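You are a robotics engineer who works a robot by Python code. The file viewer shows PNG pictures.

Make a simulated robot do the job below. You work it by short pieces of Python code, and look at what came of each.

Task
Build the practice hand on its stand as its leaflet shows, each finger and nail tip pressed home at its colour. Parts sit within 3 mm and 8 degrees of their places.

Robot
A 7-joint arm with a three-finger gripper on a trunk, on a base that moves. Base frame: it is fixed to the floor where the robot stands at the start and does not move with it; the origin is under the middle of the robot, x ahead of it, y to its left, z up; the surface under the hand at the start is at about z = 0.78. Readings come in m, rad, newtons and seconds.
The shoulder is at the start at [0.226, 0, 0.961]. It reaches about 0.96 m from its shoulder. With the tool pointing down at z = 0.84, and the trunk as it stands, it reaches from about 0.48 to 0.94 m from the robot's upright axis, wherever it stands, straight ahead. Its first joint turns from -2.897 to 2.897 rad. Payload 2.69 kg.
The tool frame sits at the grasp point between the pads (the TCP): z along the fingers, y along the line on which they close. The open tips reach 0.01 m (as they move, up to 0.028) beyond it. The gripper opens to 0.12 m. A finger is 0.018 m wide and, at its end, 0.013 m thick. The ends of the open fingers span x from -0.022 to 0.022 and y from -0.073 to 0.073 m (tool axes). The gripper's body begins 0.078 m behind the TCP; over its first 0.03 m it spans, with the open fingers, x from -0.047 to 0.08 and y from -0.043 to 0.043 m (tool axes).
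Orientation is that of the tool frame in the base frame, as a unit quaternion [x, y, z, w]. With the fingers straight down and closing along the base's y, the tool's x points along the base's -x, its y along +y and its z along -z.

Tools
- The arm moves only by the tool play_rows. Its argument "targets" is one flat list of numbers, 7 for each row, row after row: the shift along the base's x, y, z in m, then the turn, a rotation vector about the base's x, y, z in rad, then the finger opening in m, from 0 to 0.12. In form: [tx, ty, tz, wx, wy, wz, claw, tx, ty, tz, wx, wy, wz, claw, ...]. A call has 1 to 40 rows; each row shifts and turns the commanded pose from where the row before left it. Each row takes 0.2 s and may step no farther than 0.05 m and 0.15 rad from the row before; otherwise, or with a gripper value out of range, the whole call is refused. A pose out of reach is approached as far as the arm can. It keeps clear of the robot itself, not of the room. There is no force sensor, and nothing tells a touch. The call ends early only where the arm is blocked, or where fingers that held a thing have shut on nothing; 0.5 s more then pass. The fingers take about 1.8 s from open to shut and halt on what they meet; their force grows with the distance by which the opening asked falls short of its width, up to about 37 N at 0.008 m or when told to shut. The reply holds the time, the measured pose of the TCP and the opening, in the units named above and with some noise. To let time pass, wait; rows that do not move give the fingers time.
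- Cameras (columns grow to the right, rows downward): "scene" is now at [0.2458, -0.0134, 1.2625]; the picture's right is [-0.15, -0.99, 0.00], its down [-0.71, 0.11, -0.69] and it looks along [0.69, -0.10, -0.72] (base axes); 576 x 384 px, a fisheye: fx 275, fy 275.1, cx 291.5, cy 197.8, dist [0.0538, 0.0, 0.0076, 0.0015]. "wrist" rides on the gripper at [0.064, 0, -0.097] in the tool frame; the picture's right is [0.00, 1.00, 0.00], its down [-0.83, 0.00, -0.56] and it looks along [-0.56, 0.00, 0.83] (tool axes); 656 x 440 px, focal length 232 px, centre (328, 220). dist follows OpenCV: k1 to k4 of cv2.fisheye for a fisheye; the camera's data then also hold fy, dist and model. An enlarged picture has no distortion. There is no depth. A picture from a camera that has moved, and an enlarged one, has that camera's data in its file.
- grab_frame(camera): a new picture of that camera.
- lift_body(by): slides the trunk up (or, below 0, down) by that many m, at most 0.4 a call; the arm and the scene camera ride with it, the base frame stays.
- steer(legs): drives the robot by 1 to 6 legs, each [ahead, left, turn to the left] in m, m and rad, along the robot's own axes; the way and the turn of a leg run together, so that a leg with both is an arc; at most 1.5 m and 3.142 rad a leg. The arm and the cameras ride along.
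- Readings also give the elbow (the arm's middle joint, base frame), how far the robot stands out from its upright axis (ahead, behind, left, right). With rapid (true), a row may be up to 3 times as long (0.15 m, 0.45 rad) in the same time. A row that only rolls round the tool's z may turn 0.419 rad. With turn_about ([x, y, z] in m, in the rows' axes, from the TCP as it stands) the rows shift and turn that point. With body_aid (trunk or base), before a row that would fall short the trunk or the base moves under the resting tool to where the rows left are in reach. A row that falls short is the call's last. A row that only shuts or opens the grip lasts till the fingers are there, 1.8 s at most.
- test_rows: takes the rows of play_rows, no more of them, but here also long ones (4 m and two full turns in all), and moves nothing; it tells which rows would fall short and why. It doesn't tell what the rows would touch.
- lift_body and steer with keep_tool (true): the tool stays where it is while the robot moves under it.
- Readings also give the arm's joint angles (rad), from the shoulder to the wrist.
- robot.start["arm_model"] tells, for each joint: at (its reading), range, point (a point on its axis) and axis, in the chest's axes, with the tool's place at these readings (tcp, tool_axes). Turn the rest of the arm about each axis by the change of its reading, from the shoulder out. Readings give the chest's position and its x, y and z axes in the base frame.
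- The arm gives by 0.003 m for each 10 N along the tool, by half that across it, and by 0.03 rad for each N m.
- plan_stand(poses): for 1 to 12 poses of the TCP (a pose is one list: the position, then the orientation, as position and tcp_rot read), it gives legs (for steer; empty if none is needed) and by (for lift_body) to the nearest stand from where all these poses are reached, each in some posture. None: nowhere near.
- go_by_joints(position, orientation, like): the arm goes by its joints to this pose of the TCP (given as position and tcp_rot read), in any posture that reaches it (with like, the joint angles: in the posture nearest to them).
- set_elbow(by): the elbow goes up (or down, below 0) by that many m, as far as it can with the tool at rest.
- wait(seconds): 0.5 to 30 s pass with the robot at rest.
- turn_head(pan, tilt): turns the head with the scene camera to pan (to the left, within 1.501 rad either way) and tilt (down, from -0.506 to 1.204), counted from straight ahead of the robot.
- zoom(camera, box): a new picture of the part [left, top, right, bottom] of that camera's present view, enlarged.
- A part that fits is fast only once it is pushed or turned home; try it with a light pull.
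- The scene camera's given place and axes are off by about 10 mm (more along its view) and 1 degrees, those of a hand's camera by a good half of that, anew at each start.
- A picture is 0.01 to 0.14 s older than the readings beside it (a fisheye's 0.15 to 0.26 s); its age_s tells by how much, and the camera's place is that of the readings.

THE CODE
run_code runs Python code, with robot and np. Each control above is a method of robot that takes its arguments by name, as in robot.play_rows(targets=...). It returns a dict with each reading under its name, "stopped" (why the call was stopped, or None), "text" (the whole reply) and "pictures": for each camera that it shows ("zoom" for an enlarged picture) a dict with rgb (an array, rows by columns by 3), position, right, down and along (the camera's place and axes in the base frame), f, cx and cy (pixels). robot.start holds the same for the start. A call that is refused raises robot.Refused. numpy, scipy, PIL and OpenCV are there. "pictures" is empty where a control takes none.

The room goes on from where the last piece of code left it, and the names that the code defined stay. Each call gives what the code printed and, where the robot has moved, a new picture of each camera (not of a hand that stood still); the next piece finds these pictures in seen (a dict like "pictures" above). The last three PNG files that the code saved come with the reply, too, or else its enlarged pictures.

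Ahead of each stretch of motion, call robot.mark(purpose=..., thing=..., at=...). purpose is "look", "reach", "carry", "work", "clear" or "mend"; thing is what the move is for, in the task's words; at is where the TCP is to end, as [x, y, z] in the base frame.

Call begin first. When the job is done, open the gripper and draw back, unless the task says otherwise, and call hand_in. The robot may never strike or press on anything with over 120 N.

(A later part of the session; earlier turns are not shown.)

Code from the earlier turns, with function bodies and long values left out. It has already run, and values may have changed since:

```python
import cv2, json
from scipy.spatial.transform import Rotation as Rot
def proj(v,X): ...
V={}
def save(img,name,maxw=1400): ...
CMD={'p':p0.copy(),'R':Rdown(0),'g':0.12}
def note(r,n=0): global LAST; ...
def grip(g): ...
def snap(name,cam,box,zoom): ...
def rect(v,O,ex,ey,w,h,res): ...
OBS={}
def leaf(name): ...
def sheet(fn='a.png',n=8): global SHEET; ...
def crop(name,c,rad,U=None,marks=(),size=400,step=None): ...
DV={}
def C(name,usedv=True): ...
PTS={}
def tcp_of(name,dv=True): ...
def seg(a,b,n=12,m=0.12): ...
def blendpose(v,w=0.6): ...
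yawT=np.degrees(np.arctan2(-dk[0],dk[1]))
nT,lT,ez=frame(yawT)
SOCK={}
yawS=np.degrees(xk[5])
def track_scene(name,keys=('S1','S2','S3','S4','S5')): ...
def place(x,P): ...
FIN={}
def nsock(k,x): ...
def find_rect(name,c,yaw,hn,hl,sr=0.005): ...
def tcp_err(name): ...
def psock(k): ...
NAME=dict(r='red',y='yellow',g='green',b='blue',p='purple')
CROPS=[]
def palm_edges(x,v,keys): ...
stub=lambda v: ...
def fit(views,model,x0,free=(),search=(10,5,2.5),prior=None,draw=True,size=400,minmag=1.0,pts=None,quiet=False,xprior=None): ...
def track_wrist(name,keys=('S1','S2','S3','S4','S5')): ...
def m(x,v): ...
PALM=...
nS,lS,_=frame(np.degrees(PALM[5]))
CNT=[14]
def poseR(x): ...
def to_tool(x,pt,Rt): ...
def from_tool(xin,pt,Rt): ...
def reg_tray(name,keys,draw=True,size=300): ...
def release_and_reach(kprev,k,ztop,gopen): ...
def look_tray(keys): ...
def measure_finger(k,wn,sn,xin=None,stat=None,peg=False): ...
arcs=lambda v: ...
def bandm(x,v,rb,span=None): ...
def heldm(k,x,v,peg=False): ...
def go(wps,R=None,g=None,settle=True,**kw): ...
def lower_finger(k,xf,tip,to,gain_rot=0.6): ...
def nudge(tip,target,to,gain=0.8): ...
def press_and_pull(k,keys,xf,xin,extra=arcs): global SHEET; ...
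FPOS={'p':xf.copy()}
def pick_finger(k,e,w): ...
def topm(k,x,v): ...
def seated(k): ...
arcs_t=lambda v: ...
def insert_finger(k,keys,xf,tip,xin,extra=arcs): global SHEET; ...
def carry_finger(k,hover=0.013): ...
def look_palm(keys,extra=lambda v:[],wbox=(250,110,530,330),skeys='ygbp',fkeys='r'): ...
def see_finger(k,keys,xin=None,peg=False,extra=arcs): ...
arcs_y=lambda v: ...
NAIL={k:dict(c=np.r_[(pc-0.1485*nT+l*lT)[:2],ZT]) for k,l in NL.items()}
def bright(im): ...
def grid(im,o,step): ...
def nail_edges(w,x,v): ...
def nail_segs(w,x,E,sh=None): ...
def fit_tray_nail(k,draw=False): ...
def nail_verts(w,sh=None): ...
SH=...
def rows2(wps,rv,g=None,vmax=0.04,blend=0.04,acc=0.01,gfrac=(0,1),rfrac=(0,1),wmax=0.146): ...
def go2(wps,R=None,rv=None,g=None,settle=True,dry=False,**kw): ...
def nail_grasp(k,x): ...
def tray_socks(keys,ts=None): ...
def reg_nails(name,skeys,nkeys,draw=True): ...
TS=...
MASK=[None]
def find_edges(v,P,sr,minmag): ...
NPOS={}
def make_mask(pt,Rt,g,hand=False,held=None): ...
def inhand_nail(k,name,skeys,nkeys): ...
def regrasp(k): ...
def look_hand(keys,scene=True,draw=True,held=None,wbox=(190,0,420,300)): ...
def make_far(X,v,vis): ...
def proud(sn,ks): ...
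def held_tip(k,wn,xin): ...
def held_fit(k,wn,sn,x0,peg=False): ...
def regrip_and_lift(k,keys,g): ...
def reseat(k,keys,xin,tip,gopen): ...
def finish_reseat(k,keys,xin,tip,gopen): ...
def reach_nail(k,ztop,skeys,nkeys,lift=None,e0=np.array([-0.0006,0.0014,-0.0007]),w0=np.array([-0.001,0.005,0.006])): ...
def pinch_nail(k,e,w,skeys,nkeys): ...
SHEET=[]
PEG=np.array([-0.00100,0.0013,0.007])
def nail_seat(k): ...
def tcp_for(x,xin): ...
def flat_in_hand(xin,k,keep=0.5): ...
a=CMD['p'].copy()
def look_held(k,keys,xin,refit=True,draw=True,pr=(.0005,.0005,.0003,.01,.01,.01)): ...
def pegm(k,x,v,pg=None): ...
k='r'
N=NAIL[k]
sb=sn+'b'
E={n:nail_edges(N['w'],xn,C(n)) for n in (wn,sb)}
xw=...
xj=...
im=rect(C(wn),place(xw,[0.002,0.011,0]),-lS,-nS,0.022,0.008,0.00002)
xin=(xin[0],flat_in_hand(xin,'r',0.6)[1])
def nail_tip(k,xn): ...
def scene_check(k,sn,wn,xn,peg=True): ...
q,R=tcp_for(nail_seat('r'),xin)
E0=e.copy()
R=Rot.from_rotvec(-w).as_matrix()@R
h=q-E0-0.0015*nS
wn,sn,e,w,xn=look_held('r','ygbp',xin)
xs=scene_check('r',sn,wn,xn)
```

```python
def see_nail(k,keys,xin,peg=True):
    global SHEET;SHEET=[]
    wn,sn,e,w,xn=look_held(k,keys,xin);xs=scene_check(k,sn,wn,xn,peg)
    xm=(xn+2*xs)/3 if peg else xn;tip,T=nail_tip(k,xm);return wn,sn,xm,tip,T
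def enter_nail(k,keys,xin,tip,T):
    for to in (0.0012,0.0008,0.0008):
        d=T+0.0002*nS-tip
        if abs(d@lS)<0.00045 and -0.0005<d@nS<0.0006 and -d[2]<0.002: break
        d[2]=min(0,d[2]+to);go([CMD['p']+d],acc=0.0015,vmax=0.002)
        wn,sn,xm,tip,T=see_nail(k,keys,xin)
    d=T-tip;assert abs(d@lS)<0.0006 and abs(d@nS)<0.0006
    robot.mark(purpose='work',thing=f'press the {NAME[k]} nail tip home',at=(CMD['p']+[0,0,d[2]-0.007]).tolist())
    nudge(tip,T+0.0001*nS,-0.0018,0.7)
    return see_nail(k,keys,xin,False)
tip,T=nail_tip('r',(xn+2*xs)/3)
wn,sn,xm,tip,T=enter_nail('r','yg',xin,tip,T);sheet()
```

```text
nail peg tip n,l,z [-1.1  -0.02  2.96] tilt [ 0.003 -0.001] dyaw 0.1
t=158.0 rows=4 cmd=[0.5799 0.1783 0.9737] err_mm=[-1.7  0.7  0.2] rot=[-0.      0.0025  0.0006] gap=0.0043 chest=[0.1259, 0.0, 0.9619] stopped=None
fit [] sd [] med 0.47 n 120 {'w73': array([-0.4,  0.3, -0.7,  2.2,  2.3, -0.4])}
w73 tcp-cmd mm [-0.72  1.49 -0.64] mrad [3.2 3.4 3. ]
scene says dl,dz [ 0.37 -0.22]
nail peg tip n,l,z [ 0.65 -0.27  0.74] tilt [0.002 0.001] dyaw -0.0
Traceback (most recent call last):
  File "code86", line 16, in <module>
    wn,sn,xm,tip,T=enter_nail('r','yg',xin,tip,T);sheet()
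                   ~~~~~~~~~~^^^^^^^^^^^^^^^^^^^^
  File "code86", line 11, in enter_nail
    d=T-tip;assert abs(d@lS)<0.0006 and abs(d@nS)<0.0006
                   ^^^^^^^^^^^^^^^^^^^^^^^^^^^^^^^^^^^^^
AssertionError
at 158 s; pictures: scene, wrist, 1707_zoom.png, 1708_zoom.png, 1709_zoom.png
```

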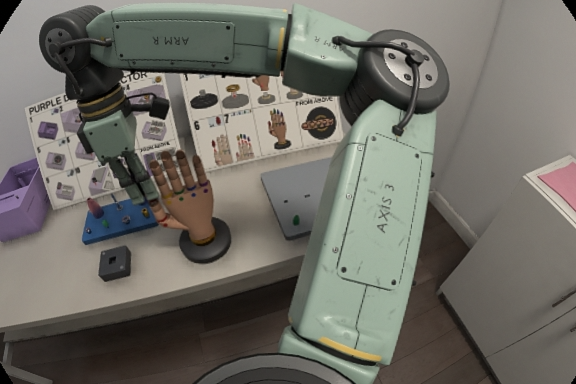

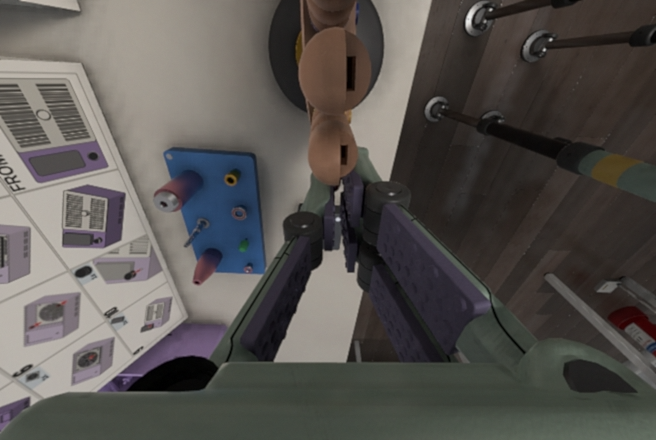

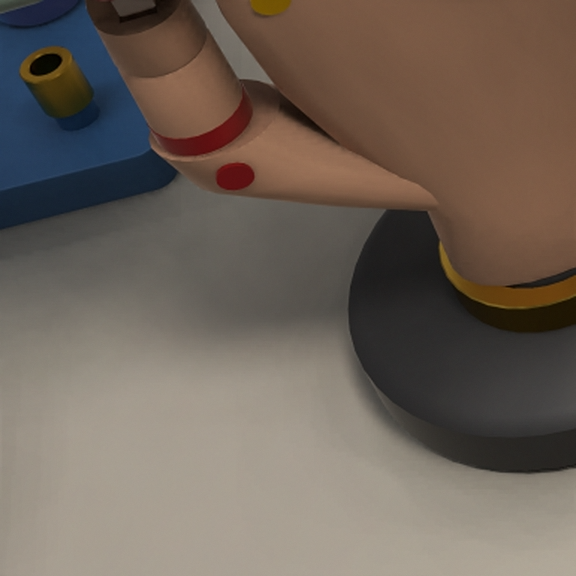

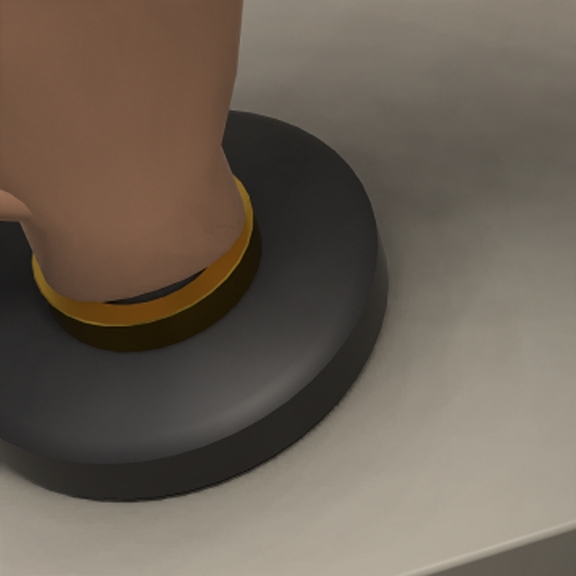

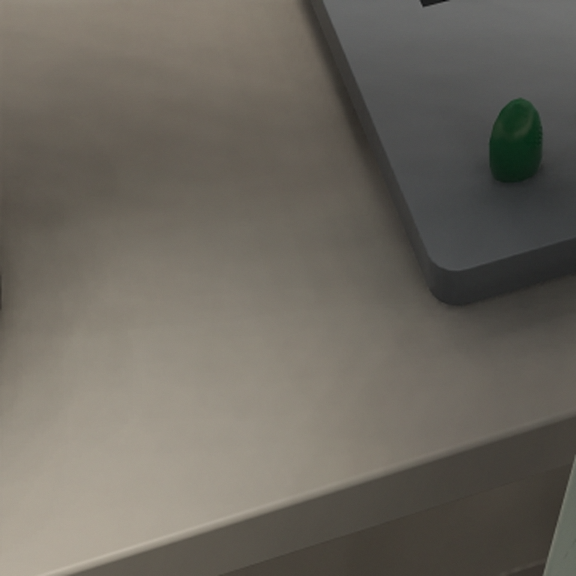

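```python
wn,sn,xm,tip,T=see_nail('r','yg',xin);keep=SHEET[-1]
robot.mark(purpose='work',thing='press the red nail tip home',at=(CMD['p']+[0,0,-0.0077]).tolist())
nudge(tip,T+0.0002*nS,-0.0018,0.7)
wn,sn,xm,tip,T=see_nail('r','yg',xin,False);SHEET[0]=keep;sheet()
```

```text
fit [] sd [] med 0.38 n 122 {'w74': array([-0.3,  0.2, -0.4,  2.5,  2.7, -0.1])}
w74 tcp-cmd mm [-0.69  1.47 -0.4 ] mrad [3.5 3.7 3.3]
scene says dl,dz [ 0.39 -0.47]
nail peg tip n,l,z [ 0.66 -0.27  0.81] tilt [0.002 0.001] dyaw -0.0
t=159.1 rows=5 cmd=[0.5795 0.1784 0.9711] err_mm=[-0.   0.7  0.1] rot=[-0.      0.0025  0.0006] gap=0.0043 chest=[0.1259, 0.0, 0.9619] stopped=None
fit [] sd [] med 0.52 n 113 {'w75': array([ 0.5, -0.6,  0.2,  2.3,  2. ,  3. ])}
w75 tcp-cmd mm [-0.7   1.28  0.75] mrad [3.2 2.9 7. ]
scene says dl,dz [ 0.29 -0.  ]
nail peg tip n,l,z [ 0.34 -0.55 -0.34] tilt [0.002 0.   ] dyaw 0.2
at 159 s; pictures: scene, wrist, a.png
```

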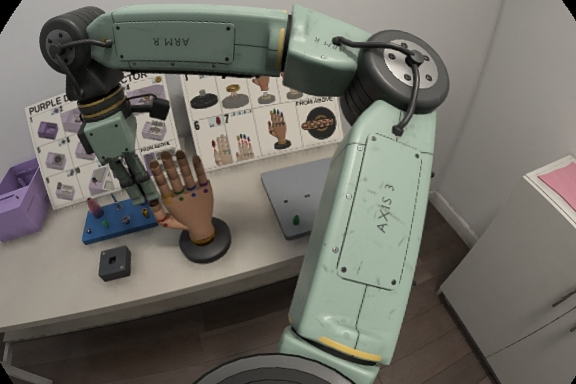

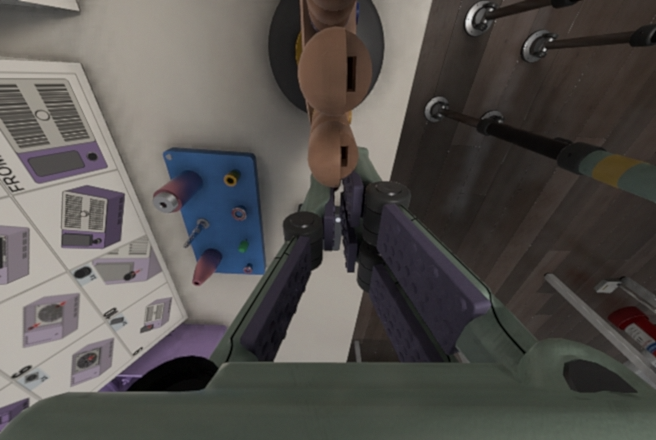

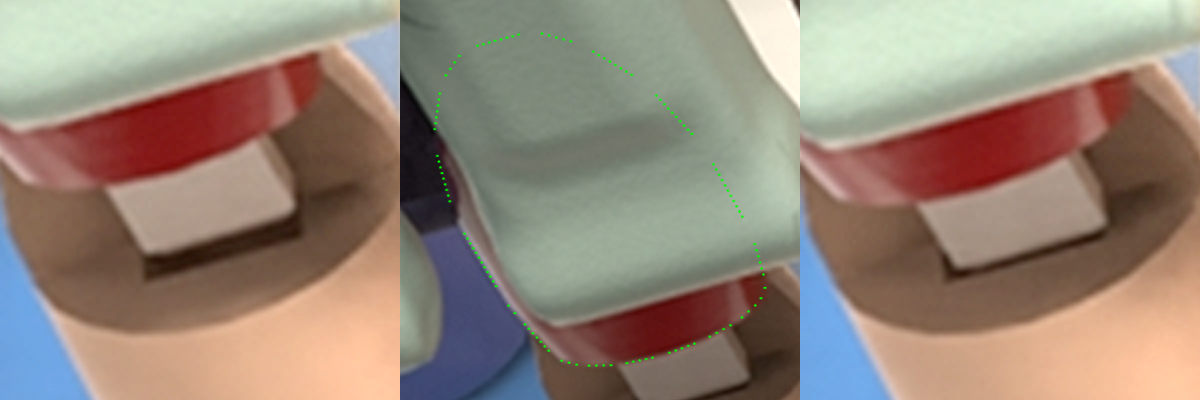

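```python
go([CMD['p']+0.0009*lS+0.0002*ez],acc=0.0005)
wn,sn,xm,tip,T=see_nail('r','yg',xin,False);sheet()
```

```text
t=160.0 rows=4 cmd=[0.5793 0.1792 0.9713] err_mm=[-0.8  0.5  0.6] rot=[-0.0025 -0.0006  0.0006] gap=0.0043 chest=[0.126, 0.0, 0.9618] stopped=None
fit [] sd [] med 0.48 n 137 {'w76': array([ 0.5,  0.9, -0.3,  2.5,  1. , 10.6])}
w76 tcp-cmd mm [-1.63  0.82  0.  ] mrad [ 2.1  0.8 16.6]
scene says dl,dz [0.04 0.61]
nail peg tip n,l,z [-0.54  0.1  -0.87] tilt [ 0.001 -0.002] dyaw 0.7
at 160 s; pictures: scene, wrist, a.png
```

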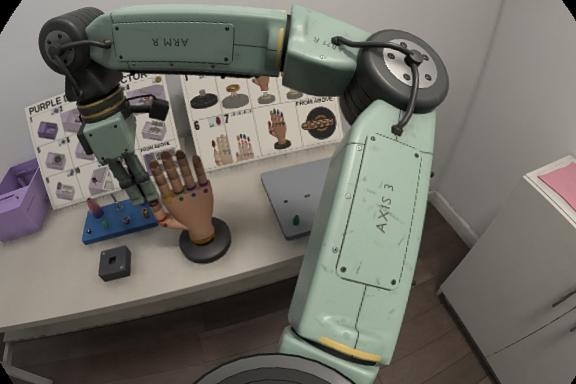

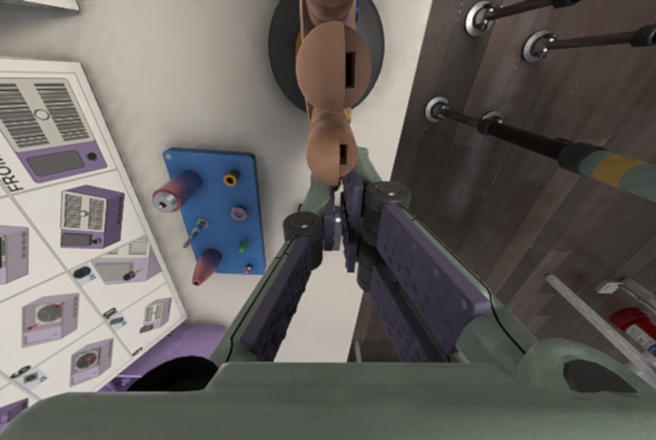

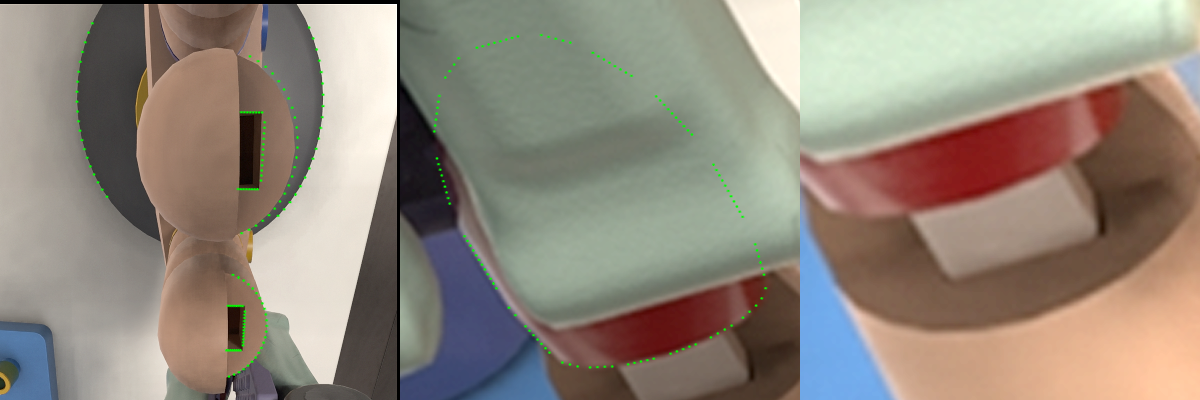

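```python
look_hand.__defaults__=(True,True,None,(130,0,420,300))
wn,sn,xm,tip,T=see_nail('r','yg',xin,False)
# refine the places of the four nail beds with the close views
MASK[0]=None
def mm(x,v):
    ks={'w71':'ygr',wn:'yg','w72':'yg','h2':'ygr'}[v['name']];o=[]
    for k in ks:
        i='ygr'.index(k);o+=topm(k,FPOS[k]+np.r_[x[4*i]*nS+x[4*i+1]*lS+x[4*i+2]*ez,0,0,x[4*i+3]],v)
    return o+(arcs(v) if v['cam']=='wrist' else [])
x=fit(['w71','w72',wn,'h2'],mm,np.zeros(12),free=['w71','w72',wn],prior=[.0002,.0001,.0001,.01]*2+[.00005,.00005,.00005,.01],search=(8,4,2.5),minmag=0.4,draw=False)
for i,k in enumerate('ygr'): FPOS[k]=FPOS[k]+np.r_[x[4*i]*nS+x[4*i+1]*lS+x[4*i+2]*ez,0,0,x[4*i+3]]
wn,sn,xm,tip,T=see_nail('r','yg',xin,False)
go([CMD['p']-0.002*ez],acc=0.001)
wn,sn,xm,tip,T=see_nail('r','yg',xin,False);sheet()
```

```text
fit [] sd [] med 0.42 n 124 {'w77': array([ 1. ,  0.9, -0.1,  2.4,  2.3, -1.3])}
w77 tcp-cmd mm [-0.6   1.1   0.24] mrad [2.  2.1 4.6]
scene says dl,dz [ 0.35 -0.42]
nail peg tip n,l,z [ 0.38  0.08 -0.64] tilt [ 0.001 -0.001] dyaw 0.1
fit [-0.01 -0.08  0.04 -6.78  0.02 -0.13 -0.   15.66  0.05 -0.06  0.03  3.96] sd [0.06 0.03 0.05 4.9  0.06 0.03 0.05 4.09 0.04 0.03 0.04 7.96] med 0.21 n 644 {'w71': array([-1.1,  0.3,  0.9,  1.5,  1.2,  1. ]), 'w72': array([-0.9,  1. , -0.2,  3.9, -1.2,  1.4]), 'w77': array([ 1.1,  0.8,  0. ,  3. ,  2.7, -0.8])}
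fit [] sd [] med 0.38 n 126 {'w78': array([ 1.3,  0.8,  0.1,  3.1,  3.1, -1.5])}
w78 tcp-cmd mm [-0.45  1.01  0.5 ] mrad [2.7 2.9 4.5]
scene says dl,dz [ 0.38 -0.73]
nail peg tip n,l,z [ 0.43  0.08 -0.41] tilt [0.001 0.   ] dyaw 0.1
t=160.9 rows=4 cmd=[0.5793 0.1792 0.9693] err_mm=[-1.5  1.2  1.5] rot=[ 0.0003 -0.0003  0.0006] gap=0.0043 chest=[0.1258, 0.0, 0.9619] stopped=None
fit [] sd [] med 0.48 n 125 {'w79': array([ 0.4, -0.1,  0.5,  3.4,  1.3, -1. ])}
w79 tcp-cmd mm [-0.72  1.12  1.4 ] mrad [3.8 2.3 4.3]
scene says dl,dz [ 0.37 -0.31]
nail peg tip n,l,z [ 0.24  0.3  -1.52] tilt [ 0.003 -0.   ] dyaw 0.0
at 161 s; pictures: scene, wrist, a.png
```

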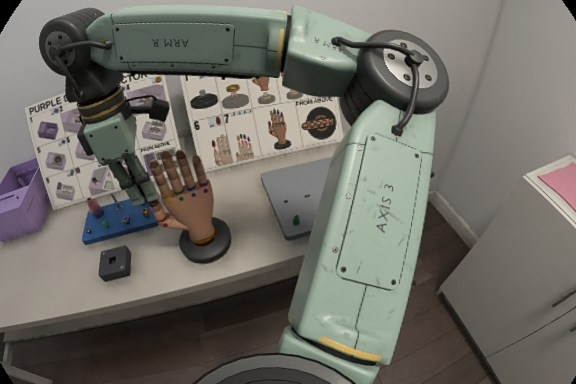

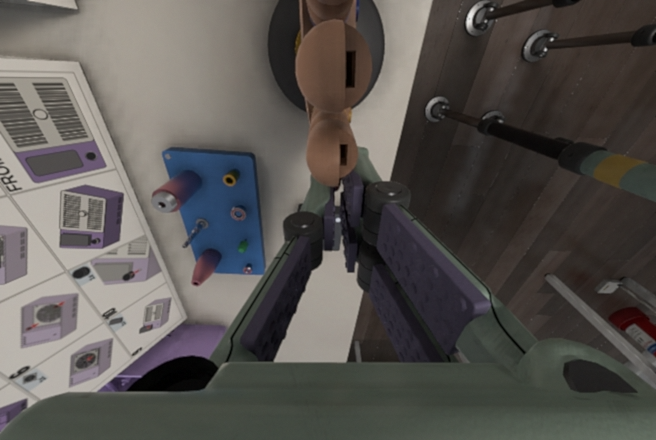

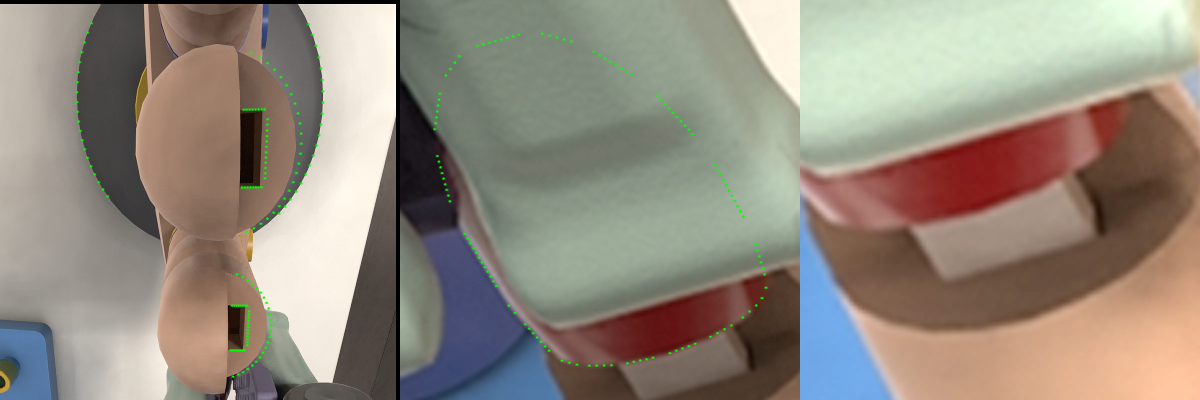

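```python
def look_hand(keys,scene=True,draw=True,held=None,wbox=(130,0,420,300)):
    i=CNT[0];CNT[0]+=1;wn,sn=f'w{i}',f's{i}';MASK[0]=None
    blendpose(snap(wn,'wrist',list(wbox),5),0.3);DV[wn]=np.zeros(6);pt,Rt=tcp_of(wn);g=LAST['finger_gap']
    vis=make_mask(pt,Rt,g,True,held);v=C(wn)
    tw=track_wrist(wn,[k for k in ('S3','S4','S5') if make_far(PTS[k],v,vis)])
    for k,d in tw.items():
        if np.linalg.norm(d)>12: del OBS[wn][k]
    P=[];H,W=v['rgb'].shape[:2]
    for k in keys:
        X=nsock(k,FPOS[k]);u=proj(v,X)
        if not(vis(X[None]+[0,0,0.0003],v)[0] and 40<u[0]<W-40 and 40<u[1]<H-40): continue
        px,q,Y=find_rect(wn,X,yawS,0.0015,FIN[k]['hl'],sr=0.003)
        if q>0.65: P.append((X,px))
    fit([wn],lambda x,v:[],[],free=[wn],search=(0,),pts=lambda x,v:P,draw=False,quiet=True)
    EN={k:nail_edges(NAIL[k]['w'],x,C(wn)) for k,x in NPOS.items()}
    stat=lambda v:[Q for k in keys for Q in topm(k,FPOS[k],v)[(3 if k in NPOS else 0):]]+((arcs(v)+[s for k in EN for s in nail_segs(NAIL[k]['w'],NPOS[k],EN[k])]) if v['cam']=='wrist' else [])
    MASK[0]=make_mask(*tcp_of(wn),g,True,held)
    fit([wn],lambda x,v:stat(v),[],free=[wn],search=(18,12,8,4,2.5),minmag=0.4,size=400,draw=draw)
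    if scene:
        snap(sn,'scene',[95,125,300,270],6);leaf(sn);track_scene(sn)
        fit([sn],lambda x,v:stat(v),[],free=[sn],search=(0,2.5),minmag=0.4,draw=False,quiet=True)
    e,w=tcp_err(wn);return wn,sn,e,w,stat
wn,sn,xm,tip,T=see_nail('r','yg',xin,False);keep=SHEET[0]
zseat=tcp_of(wn)[0][2]-(0.007+tip[2]-T[2])+0.0002;zs=zseat+0.0003;a=CMD['p'].copy();print(zseat)
go([[a[0],a[1],zs-0.0045]],acc=0.002,vmax=0.003)
wn,sn,xm,tip,T=see_nail('r','yg',xin,False);sheet()
```

```text
fit [] sd [] med 0.24 n 148 {'w80': array([-0.2, -0.4,  0.8,  4.6, -0.7,  1.3])}
w80 tcp-cmd mm [-1.27  0.91  1.7 ] mrad [5.  0.3 6.7]
scene says dl,dz [ 0.25 -0.19]
nail peg tip n,l,z [-0.22  0.27 -1.22] tilt [ 0.004 -0.002] dyaw 0.2
0.9654484253580151
t=162.2 rows=6 cmd=[0.5793 0.1792 0.9612] err_mm=[-1.1  0.9  3.7] rot=[ 0.0003 -0.0002  0.0022] gap=0.0043 chest=[0.1256, -0.0001, 0.962] stopped=None
fit [] sd [] med 0.25 n 143 {'w81': array([-0.6,  0.5,  1. ,  4.5, -1.4,  2. ])}
w81 tcp-cmd mm [-1.29  1.04  4.17] mrad [ 4.6 -1.7  7.2]
scene says dl,dz [0.25 0.26]
nail peg tip n,l,z [-0.12  0.35 -6.82] tilt [ 0.003 -0.004] dyaw 0.2
at 162 s; pictures: scene, wrist, a.png
```

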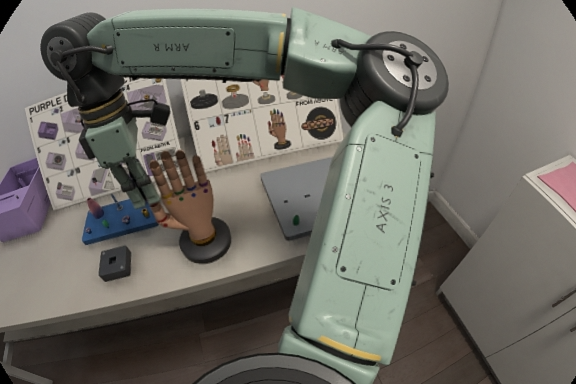

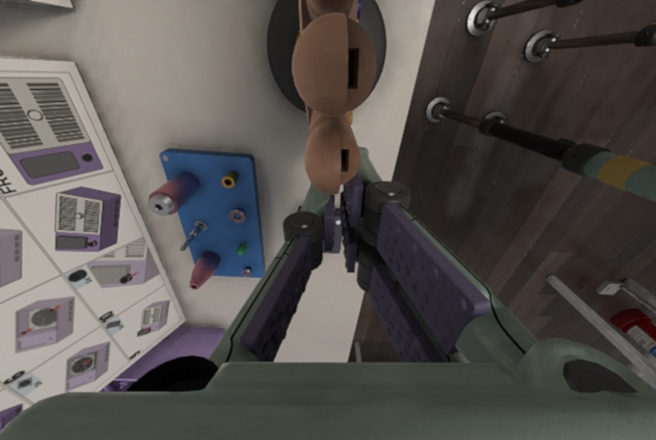

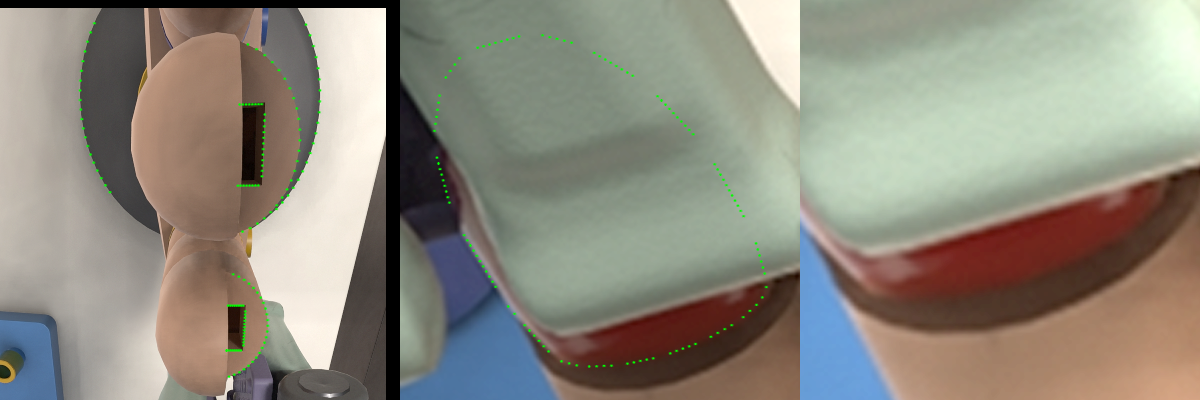

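```python
def nail_free_fit(k,sn,wn=None,size=400):
    x0=nail_seat(k);N=NAIL[k];E=nail_edges(N['w'],x0,C(sn));mv=lambda x:x0+np.r_[x[0]*lS+x[1]*ez,0,0,0]
    MASK[0]=make_mask(*tcp_of(wn),LAST['finger_gap']) if wn else None
    d=fit([sn],lambda x,v:nail_segs(N['w'],mv(x),E),[0,0.0004],search=(6,3,2),size=size,quiet=True);print(k,'nail l,z off its seat',(d*1000).round(2));return d
def pull_and_open(k,keys,xin,wn):
    z0=tcp_of(wn)[0][2];zs=z0+0.0002;a=CMD['p'].copy()
    robot.mark(purpose='work',thing=f'light pull on the {NAME[k]} nail tip',at=[a[0],a[1],zs])
    go([[a[0],a[1],zs+0.0012]],acc=0.002,vmax=0.003,settle=False)
    wn,sn,xm,tip,T=see_nail(k,keys,xin,False);rise=tcp_of(wn)[0][2]-z0;print('rise mm',rise*1000)
    assert rise<0.0005
    robot.mark(purpose='clear',thing=f'{NAME[k]} nail tip',at=[a[0],a[1],zs+0.03])
    go([[a[0],a[1],zs-0.0006]],acc=0.002,settle=False)
    grip(0.014)
    wn,sn,e,w,stat=look_hand(keys,True,False);del SHEET[0];nail_free_fit(k,sn,wn);sheet()
pull_and_open('r','yg',xin,wn)
```

```text
t=163.0 rows=3 cmd=[0.5793 0.1792 0.9668] err_mm=[-0.8  0.8 -1.6] rot=[-0.0004  0.0054  0.005 ] gap=0.0043 chest=[0.1261, 0.0001, 0.9616] stopped=None
fit [] sd [] med 0.24 n 142 {'w82': array([-1.7, -0. , -0.4,  2.8, -0.5,  2.8])}
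w82 tcp-cmd mm [-1.11  1.06 -1.33] mrad [4.1 2.  7. ]
scene says dl,dz [0.24 0.2 ]
nail peg tip n,l,z [-0.12  0.36 -6.76] tilt [ 0.003 -0.001] dyaw 0.2
rise mm 0.06730136080979054
t=163.4 rows=1 cmd=[0.5793 0.1792 0.965 ] err_mm=[-0.8  0.8  0.2] rot=[0.0028 0.0029 0.0022] gap=0.0043 chest=[0.1259, 0.0, 0.9619] stopped=None
t=164.2 rows=1 cmd=[0.5793 0.1792 0.965 ] err_mm=[-0.8  0.8  0.3] rot=[0.0028 0.0029 0.0022] gap=0.0138 chest=[0.1259, 0.0, 0.9619] stopped=None
fit [] sd [] med 0.22 n 139 {'w83': array([-1.7, -0.1,  0.5,  3.5,  0.5,  2.8])}
w83 tcp-cmd mm [-1.15  1.01  0.97] mrad [5.3 2.5 6.7]
r nail l,z off its seat [0.  0.4]
at 164 s; pictures: scene, wrist, a.png
```

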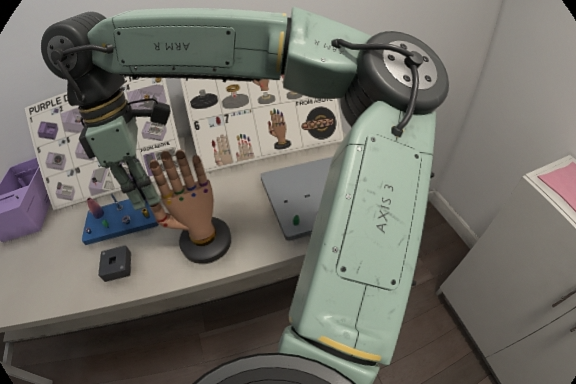

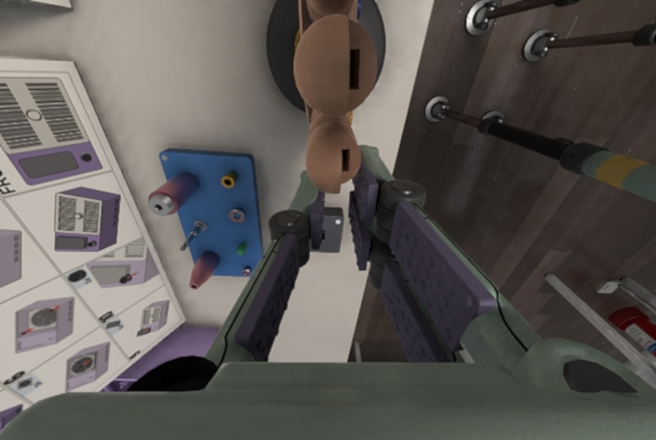

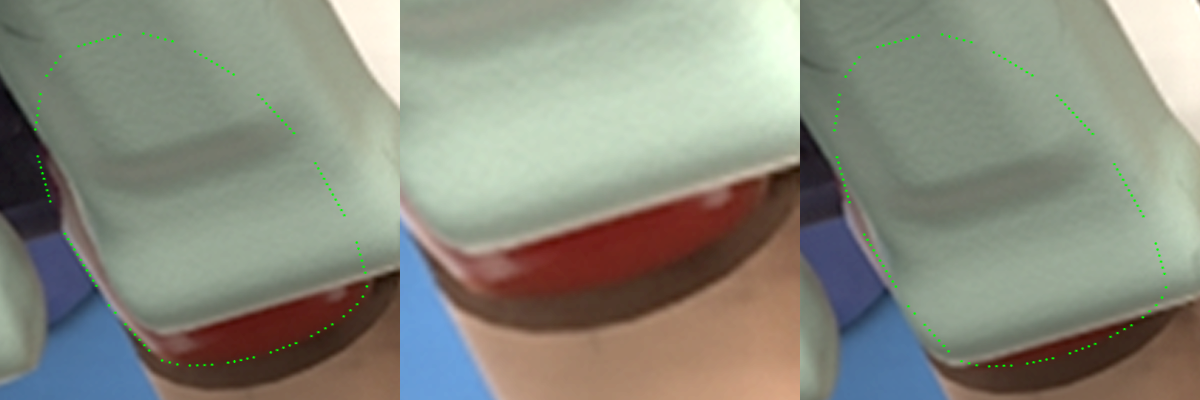

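```python
def reg_nails(name,skeys,nkeys,draw=True):
    DV[name]=np.zeros(6);P=[];MASK[0]=None;vis=make_mask(*tcp_of(name),V[name]['read']['finger_gap'])
    for k in skeys:
        if not vis(FIN[k]['c'][None],C(name))[0]: continue
        px,q,_=find_rect(name,FIN[k]['c'],yawT,*(SOCK[k]+TS[:2]),sr=0.005)
        if q>0.7: P.append((FIN[k]['c'],px))
    fit([name],lambda x,v:[],[],free=[name],search=(0,),pts=lambda x,v:P,draw=False,quiet=True)
    E={k:nail_edges(NAIL[k]['w'],NAIL[k]['x'],C(name)) for k in nkeys};MASK[0]=make_mask(*tcp_of(name),V[name]['read']['finger_gap'])
    fit([name],lambda x,v:tray_socks(skeys)+[s for k in nkeys for s in nail_segs(NAIL[k]['w'],NAIL[k]['x'],E[k])],[],free=[name],search=(10,5,3,2.5),draw=draw)
    MASK[0]=None;return tcp_err(name)
def check_hand(ks):
    i=CNT[0];CNT[0]+=1;n=f'h{i}';MASK[0]=None
    snap(n,'scene',[95,115,300,270],6);leaf(n);track_scene(n);fit([n],lambda x,v:[],[],free=[n],search=(0,),draw=False,quiet=True)
    for k in ks: nail_free_fit(k,n)
    proud(n,'rygbp');return n
a=CMD['p'].copy()
wn,e,w=reach_nail('p',1.075,'prb','ypg',lift=np.r_[(a+0.004*lS)[:2],1.08])
print(LAST['joint angles']);hn=check_hand('r');sheet()
```

```text
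t=168.3 rows=20 cmd=[ 0.6181 -0.1405  0.8428] err_mm=[-1.3  0.9  0.4] rot=[-0.0006  0.0034  0.0042] gap=0.0138 chest=[0.1259, 0.0, 0.9616] stopped=None
fit [] sd [] med 0.36 n 587 {'w84': array([ 1.1, -1.5, -0.6,  1.5,  3.6, -1.2])}
w84 tcp-cmd mm [-0.31 -0.04 -0.59] mrad [1.5 3.9 4.2]
[1.454, 1.58, -1.33, 1.88, -1.065, 1.669, 1.894]
r nail l,z off its seat [0.52 0.08]
band top l,z {'r': [-0.11, 0.74], 'y': [-0.23, 0.57], 'g': [-0.1, 0.52], 'b': [-0.06, 0.63], 'p': [-0.08, 0.45]}
at 168 s; pictures: scene, wrist, a.png
```

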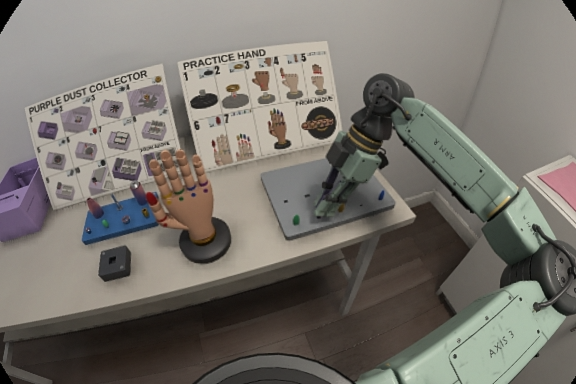

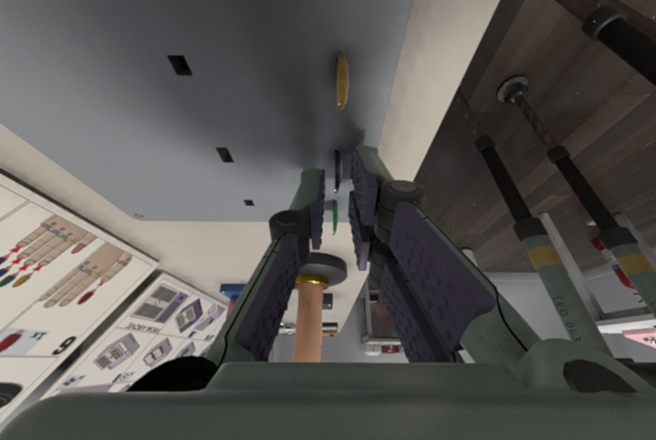

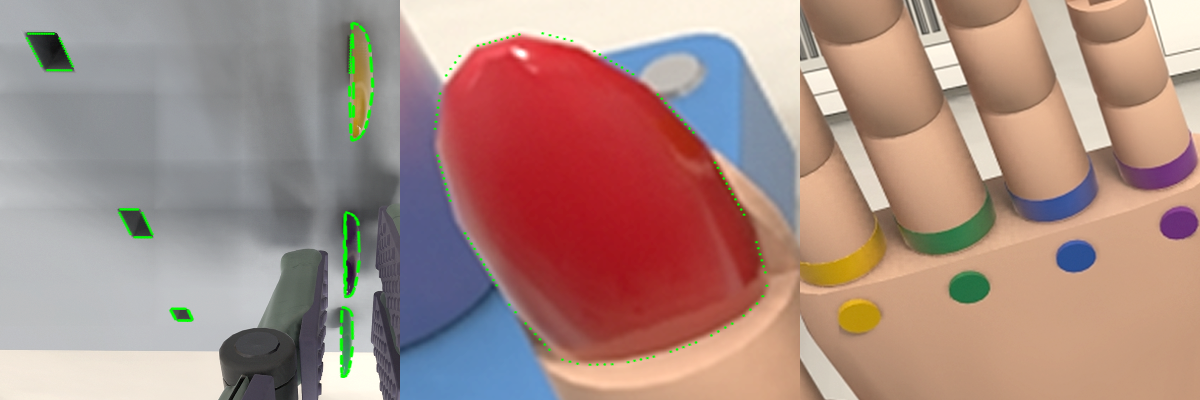

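```python
NPOS['r']=nail_seat('r')+np.r_[0.0003*lS,0,0,0]
wn,xin=pinch_nail('p',e,w,'prb','yg');sheet()
print(flat_in_hand(xin,'p'))
```

```text
t=169.4 rows=5 cmd=[ 0.6179 -0.1391  0.8337] err_mm=[-1.2  0.8  0.1] rot=[0.0019 0.0023 0.0024] gap=0.0138 chest=[0.1259, 0.0, 0.9616] stopped=None
fit [] sd [] med 0.44 n 458 {'w86': array([ 0.6, -1.2, -1.6,  1.8,  3.6, -2.9])}
w86 tcp-cmd mm [-0.3 -0.4 -0.6] mrad [3.9 2.9 2.2]
nail in tool [ 6.4391 -1.6771 40.4685] off [-0.2382  0.0229  0.1323]
t=170.4 rows=1 cmd=[ 0.6179 -0.1391  0.8337] err_mm=[-1.2  0.8  0. ] rot=[0.0019 0.0023 0.0024] gap=0.0035 chest=[0.1259, 0.0, 0.9616] stopped=None
fit [] sd [] med 0.31 n 367 {'w87': array([ 0.5, -1.2, -1.6,  1.2,  2.9, -3.7])}
w87 tcp-cmd mm [-0.29 -0.39 -0.65] mrad [3.3 2.2 1.4]
fit [ 617.02 -128.15  793.7     9.77    3.59  219.58] sd [ 0.05  0.12  0.1  11.53  2.67  6.89] med 0.26 n 66 {}
fit [ 617.03 -128.17  793.7     4.47    3.76  216.65] sd [ 0.05  0.13  0.1  12.03  2.98 17.93] med 0.29 n 47 {}
moved [-0.15 -0.14 -0.    4.47  3.76 31.01] in hand [ 6.5  -1.45 40.38]
in-hand turn mrad [-18.6  -3.7 -28.6]
(array([ 0.0065, -0.0015,  0.0404]), array([[-0.0143, -0.9077, -0.4193],
       [-0.9999,  0.0169, -0.0024],
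       [ 0.0093,  0.4192, -0.9079]]))
at 170 s; pictures: scene, wrist, a.png
```

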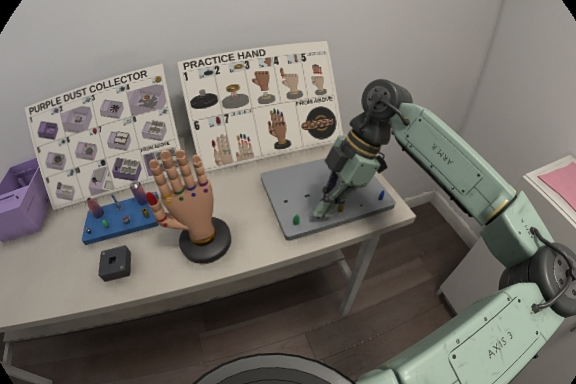

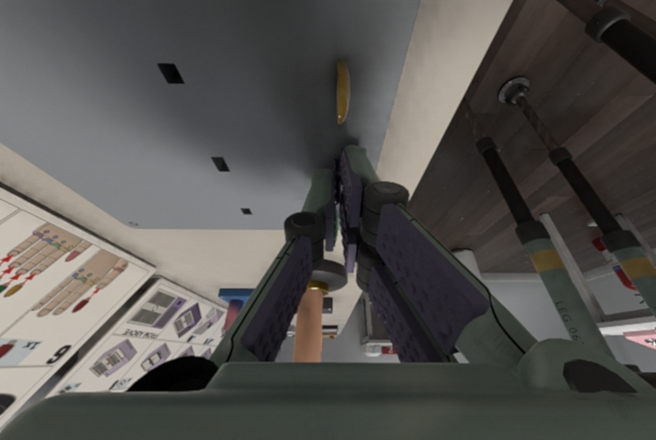

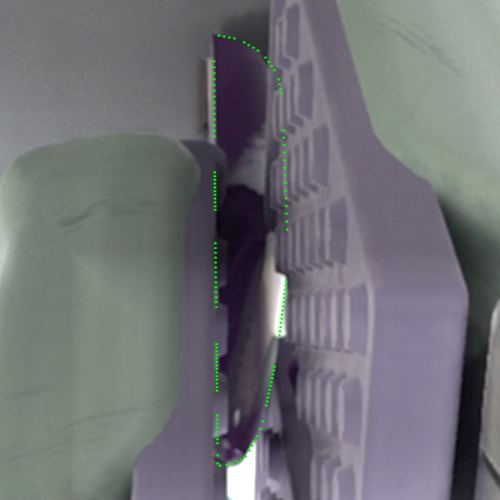

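```python
def carry_nail(k,xin,ztop,E=np.array([-0.001,0.001,0.0]),W=np.array([0.003,0.0,0.002])):
    global E0;E0=E
    q,R=tcp_for(nail_seat(k),xin);a=CMD['p'].copy()
    robot.mark(purpose='carry',thing=NAME[k]+' nail tip',at=q.tolist())
    h=q-E-0.0015*nS;mid=np.r_[(h-((h-psock('p'))@lS+0.06)*lS)[:2],ztop]
    go2([[a[0],a[1],0.92],mid,np.r_[(h-0.001*nS)[:2],ztop],h+0.0103*ez],R=Rot.from_rotvec(-W).as_matrix()@R,acc=0.006,blend=0.04,rfrac=(0.2,0.75))
xin=flat_in_hand(xin,'p',0.3)
carry_nail('p',xin,1.065,E=np.array([-0.001,0.0003,0.0]))
wn,sn,xm,tip,T=see_nail('p','pbg',xin);sheet()
```

```text
in-hand turn mrad [-18.6  -3.7 -28.6]
t=174.1 rows=18 cmd=[0.6074 0.0724 1.0306] err_mm=[-1.8  1.2  0.2] rot=[-0.0002  0.0009  0.0039] gap=0.0033 chest=[0.1259, 0.0, 0.962] stopped=None
fit [] sd [] med 0.2 n 69 {'w88': array([ 1. ,  1.8,  1.6, -4.9,  4.1,  0.3])}
w88 tcp-cmd mm [0.47 2.34 0.88] mrad [-5.3  3.3  6.4]
scene says dl,dz [-0.66 -1.41]
nail peg tip n,l,z [0.16 0.81 3.16] tilt [-0.008  0.003] dyaw 0.2
at 174 s; pictures: scene, wrist, a.png
```

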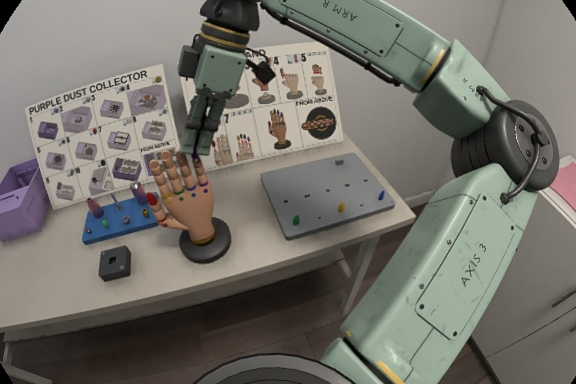

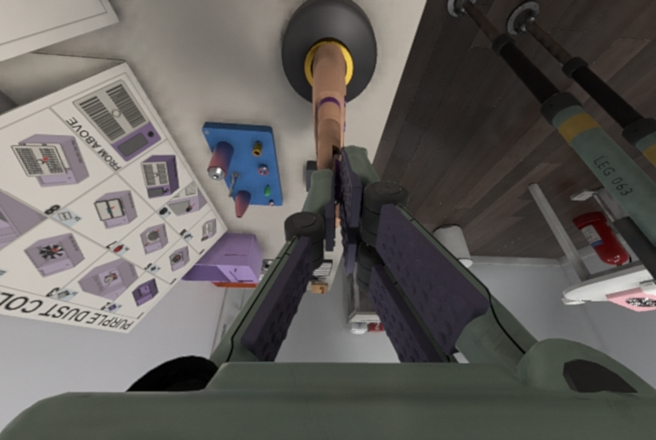

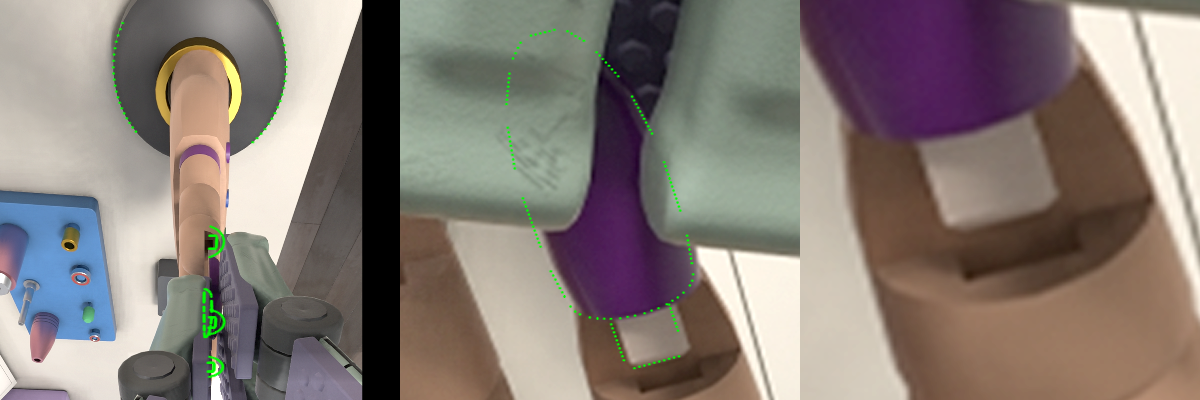

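```python
def bands(v,ks):
    o=[]
    for k in ks:
        o+=bandm(FPOS[k],v,FIN[k]['rb']+0.00005)
    return o
def refine_hand(k,keys,xin,wn,sn,bks,peg=True,pr=(.0004,.0004,.0003,.02,.02,.02)):
    N=NAIL[k];g=LAST['finger_gap']
    st_=lambda v:arcs(v)+bands(v,bks)+[Q for j in keys for Q in topm(j,FPOS[j],v)[(3 if j in NPOS else 0):]]
    DV[wn]=np.zeros(6);MASK[0]=None
    fit([wn],lambda x,v:arcs(v)+bands(v,bks),[],free=[wn],search=(14,8,4,2.5),draw=False,quiet=True)
    vis=make_mask(*tcp_of(wn),g,True,(k,from_tool(xin,*tcp_of(wn))))
    MASK[0]=lambda P,v:vis(P,v)|(P[:,2]<0.94)
    fit([wn],lambda x,v:st_(v),[],free=[wn],search=(8,4,2.5),minmag=0.4,draw=False);tcp_err(wn)
    xn=from_tool(xin,*tcp_of(wn));nail_tip(k,xn);MASK[0]=make_mask(*tcp_of(wn),g,True)
    E={n:nail_edges(N['w'],xn,C(n)) for n in (wn,sn)}
    xj=fit([wn,sn],lambda x,v:nail_segs(N['w'],x,E[v['name']])+(pegm(k,x,v) if v['cam']=='scene' and peg else []),xn,prior=list(pr),search=(5,3,2),draw=False)
    tip,T=nail_tip(k,xj);print('change',((xj-xn)*1000).round(2))
    v=C(wn);P=np.vstack(topm(k,FPOS[k],v)+bands(v,bks))
    im=crop(wn,proj(v,T-0.008*ez),170,size=600);_,o,U=CROPS[-1]
    for p in proj(v,P): cv2.circle(im,tuple(int(t) for t in (p-o)*U),1,(0,255,0),-1)
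    im=crop(sn,proj(C(sn),T+0.004*ez),55,size=600);_,o,U=CROPS[-1]
    for p in proj(C(sn),np.vstack(pegm(k,xj,None)+topm(k,FPOS[k],C(sn)))): cv2.circle(im,tuple(int(t) for t in (p-o)*U),1,(0,255,0),-1)
    return xj,tip,T
SHEET=[];xj,tip,T=refine_hand('p','p',xin,wn,sn,'p');sheet()
```

```text
fit [] sd [] med 0.21 n 114 {'w88': array([-0.3, -0.7,  0.3,  3.5, -0.5,  1.8])}
w88 tcp-cmd mm [-0.64  0.35  0.22] mrad [ 3.1 -1.4  7.9]
nail peg tip n,l,z [-1.14 -0.06  3.52] tilt [ 0.    -0.001] dyaw 0.3
fit [605.42  83.96 991.44  14.2    3.29 290.01] sd [0.05 0.04 0.06 5.37 2.98 8.7 ] med 0.33 n 124 {}
nail peg tip n,l,z [-1.11  0.17  3.5 ] tilt [0.014 0.003] dyaw 1.3
change [-0.01  0.15 -0.02 14.11  4.69 17.45]
at 174 s; pictures: a.png
```

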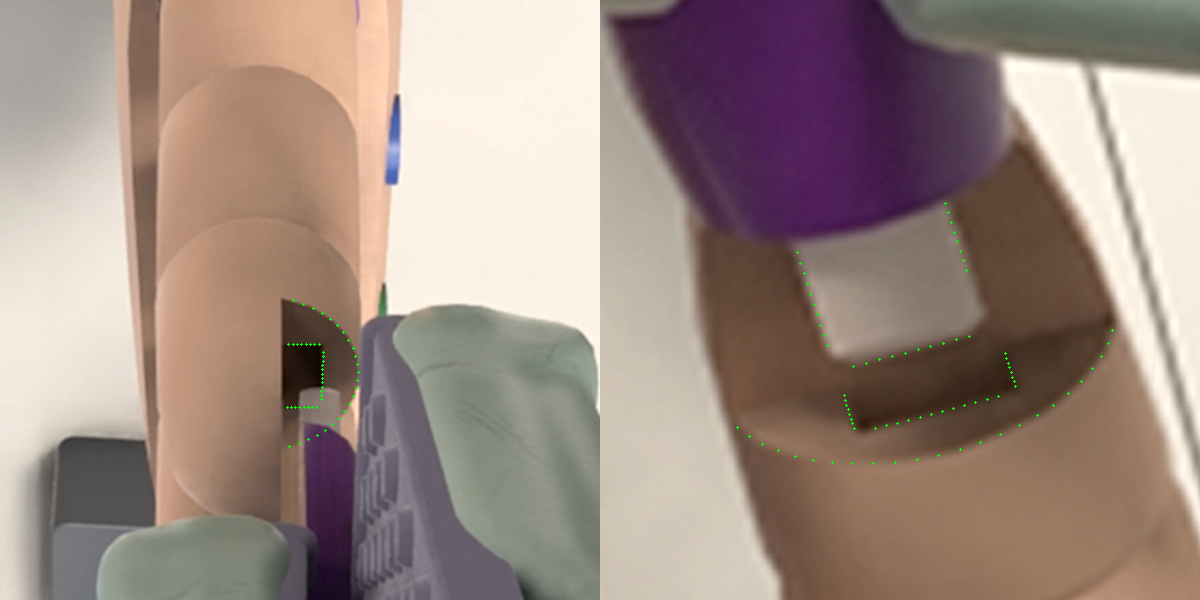

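```python
xin=(to_tool(xj,*tcp_of(wn))[0],flat_in_hand(to_tool(xj,*tcp_of(wn)),'p',0.4)[1])
def see2(k,keys,xin,bks,peg=True):
    global SHEET
    import io,contextlib
    with contextlib.redirect_stdout(io.StringIO()): wn,sn,e,w,xn=look_held(k,keys,xin,draw=False)
    SHEET=[];return (wn,sn)+refine_hand(k,keys,xin,wn,sn,bks,peg,pr=(.0003,.0003,.0002,.01,.01,.01))
d=T+0.0003*nS-tip;d[2]+=0.0012
go([CMD['p']+d],acc=0.0015,vmax=0.002)
wn,sn,xj,tip,T=see2('p','p',xin,'p');sheet()
```

```text
in-hand turn mrad [-13.5 -18.6 -24.1]
t=175.0 rows=4 cmd=[0.6088 0.0726 1.0283] err_mm=[-0.8  1.4  1.1] rot=[-0.0002  0.0009  0.0039] gap=0.0033 chest=[0.1259, 0.0, 0.962] stopped=None
fit [] sd [] med 0.24 n 106 {'w89': array([-0.7, -0.5, -0.2,  1.8, -0.6,  2.5])}
w89 tcp-cmd mm [-0.88  0.76  0.52] mrad [ 3.2 -1.4  8.6]
nail peg tip n,l,z [0.17 0.48 1.5 ] tilt [0.015 0.002] dyaw 0.4
fit [606.56  84.57 989.36  10.82   2.1  286.11] sd [0.05 0.04 0.06 5.19 2.9  7.04] med 0.36 n 115 {}
nail peg tip n,l,z [0.15 0.43 1.41] tilt [0.011 0.002] dyaw 1.1
change [-0.01 -0.01 -0.08 -3.88  0.11 11.97]
at 175 s; pictures: scene, wrist, a.png
```

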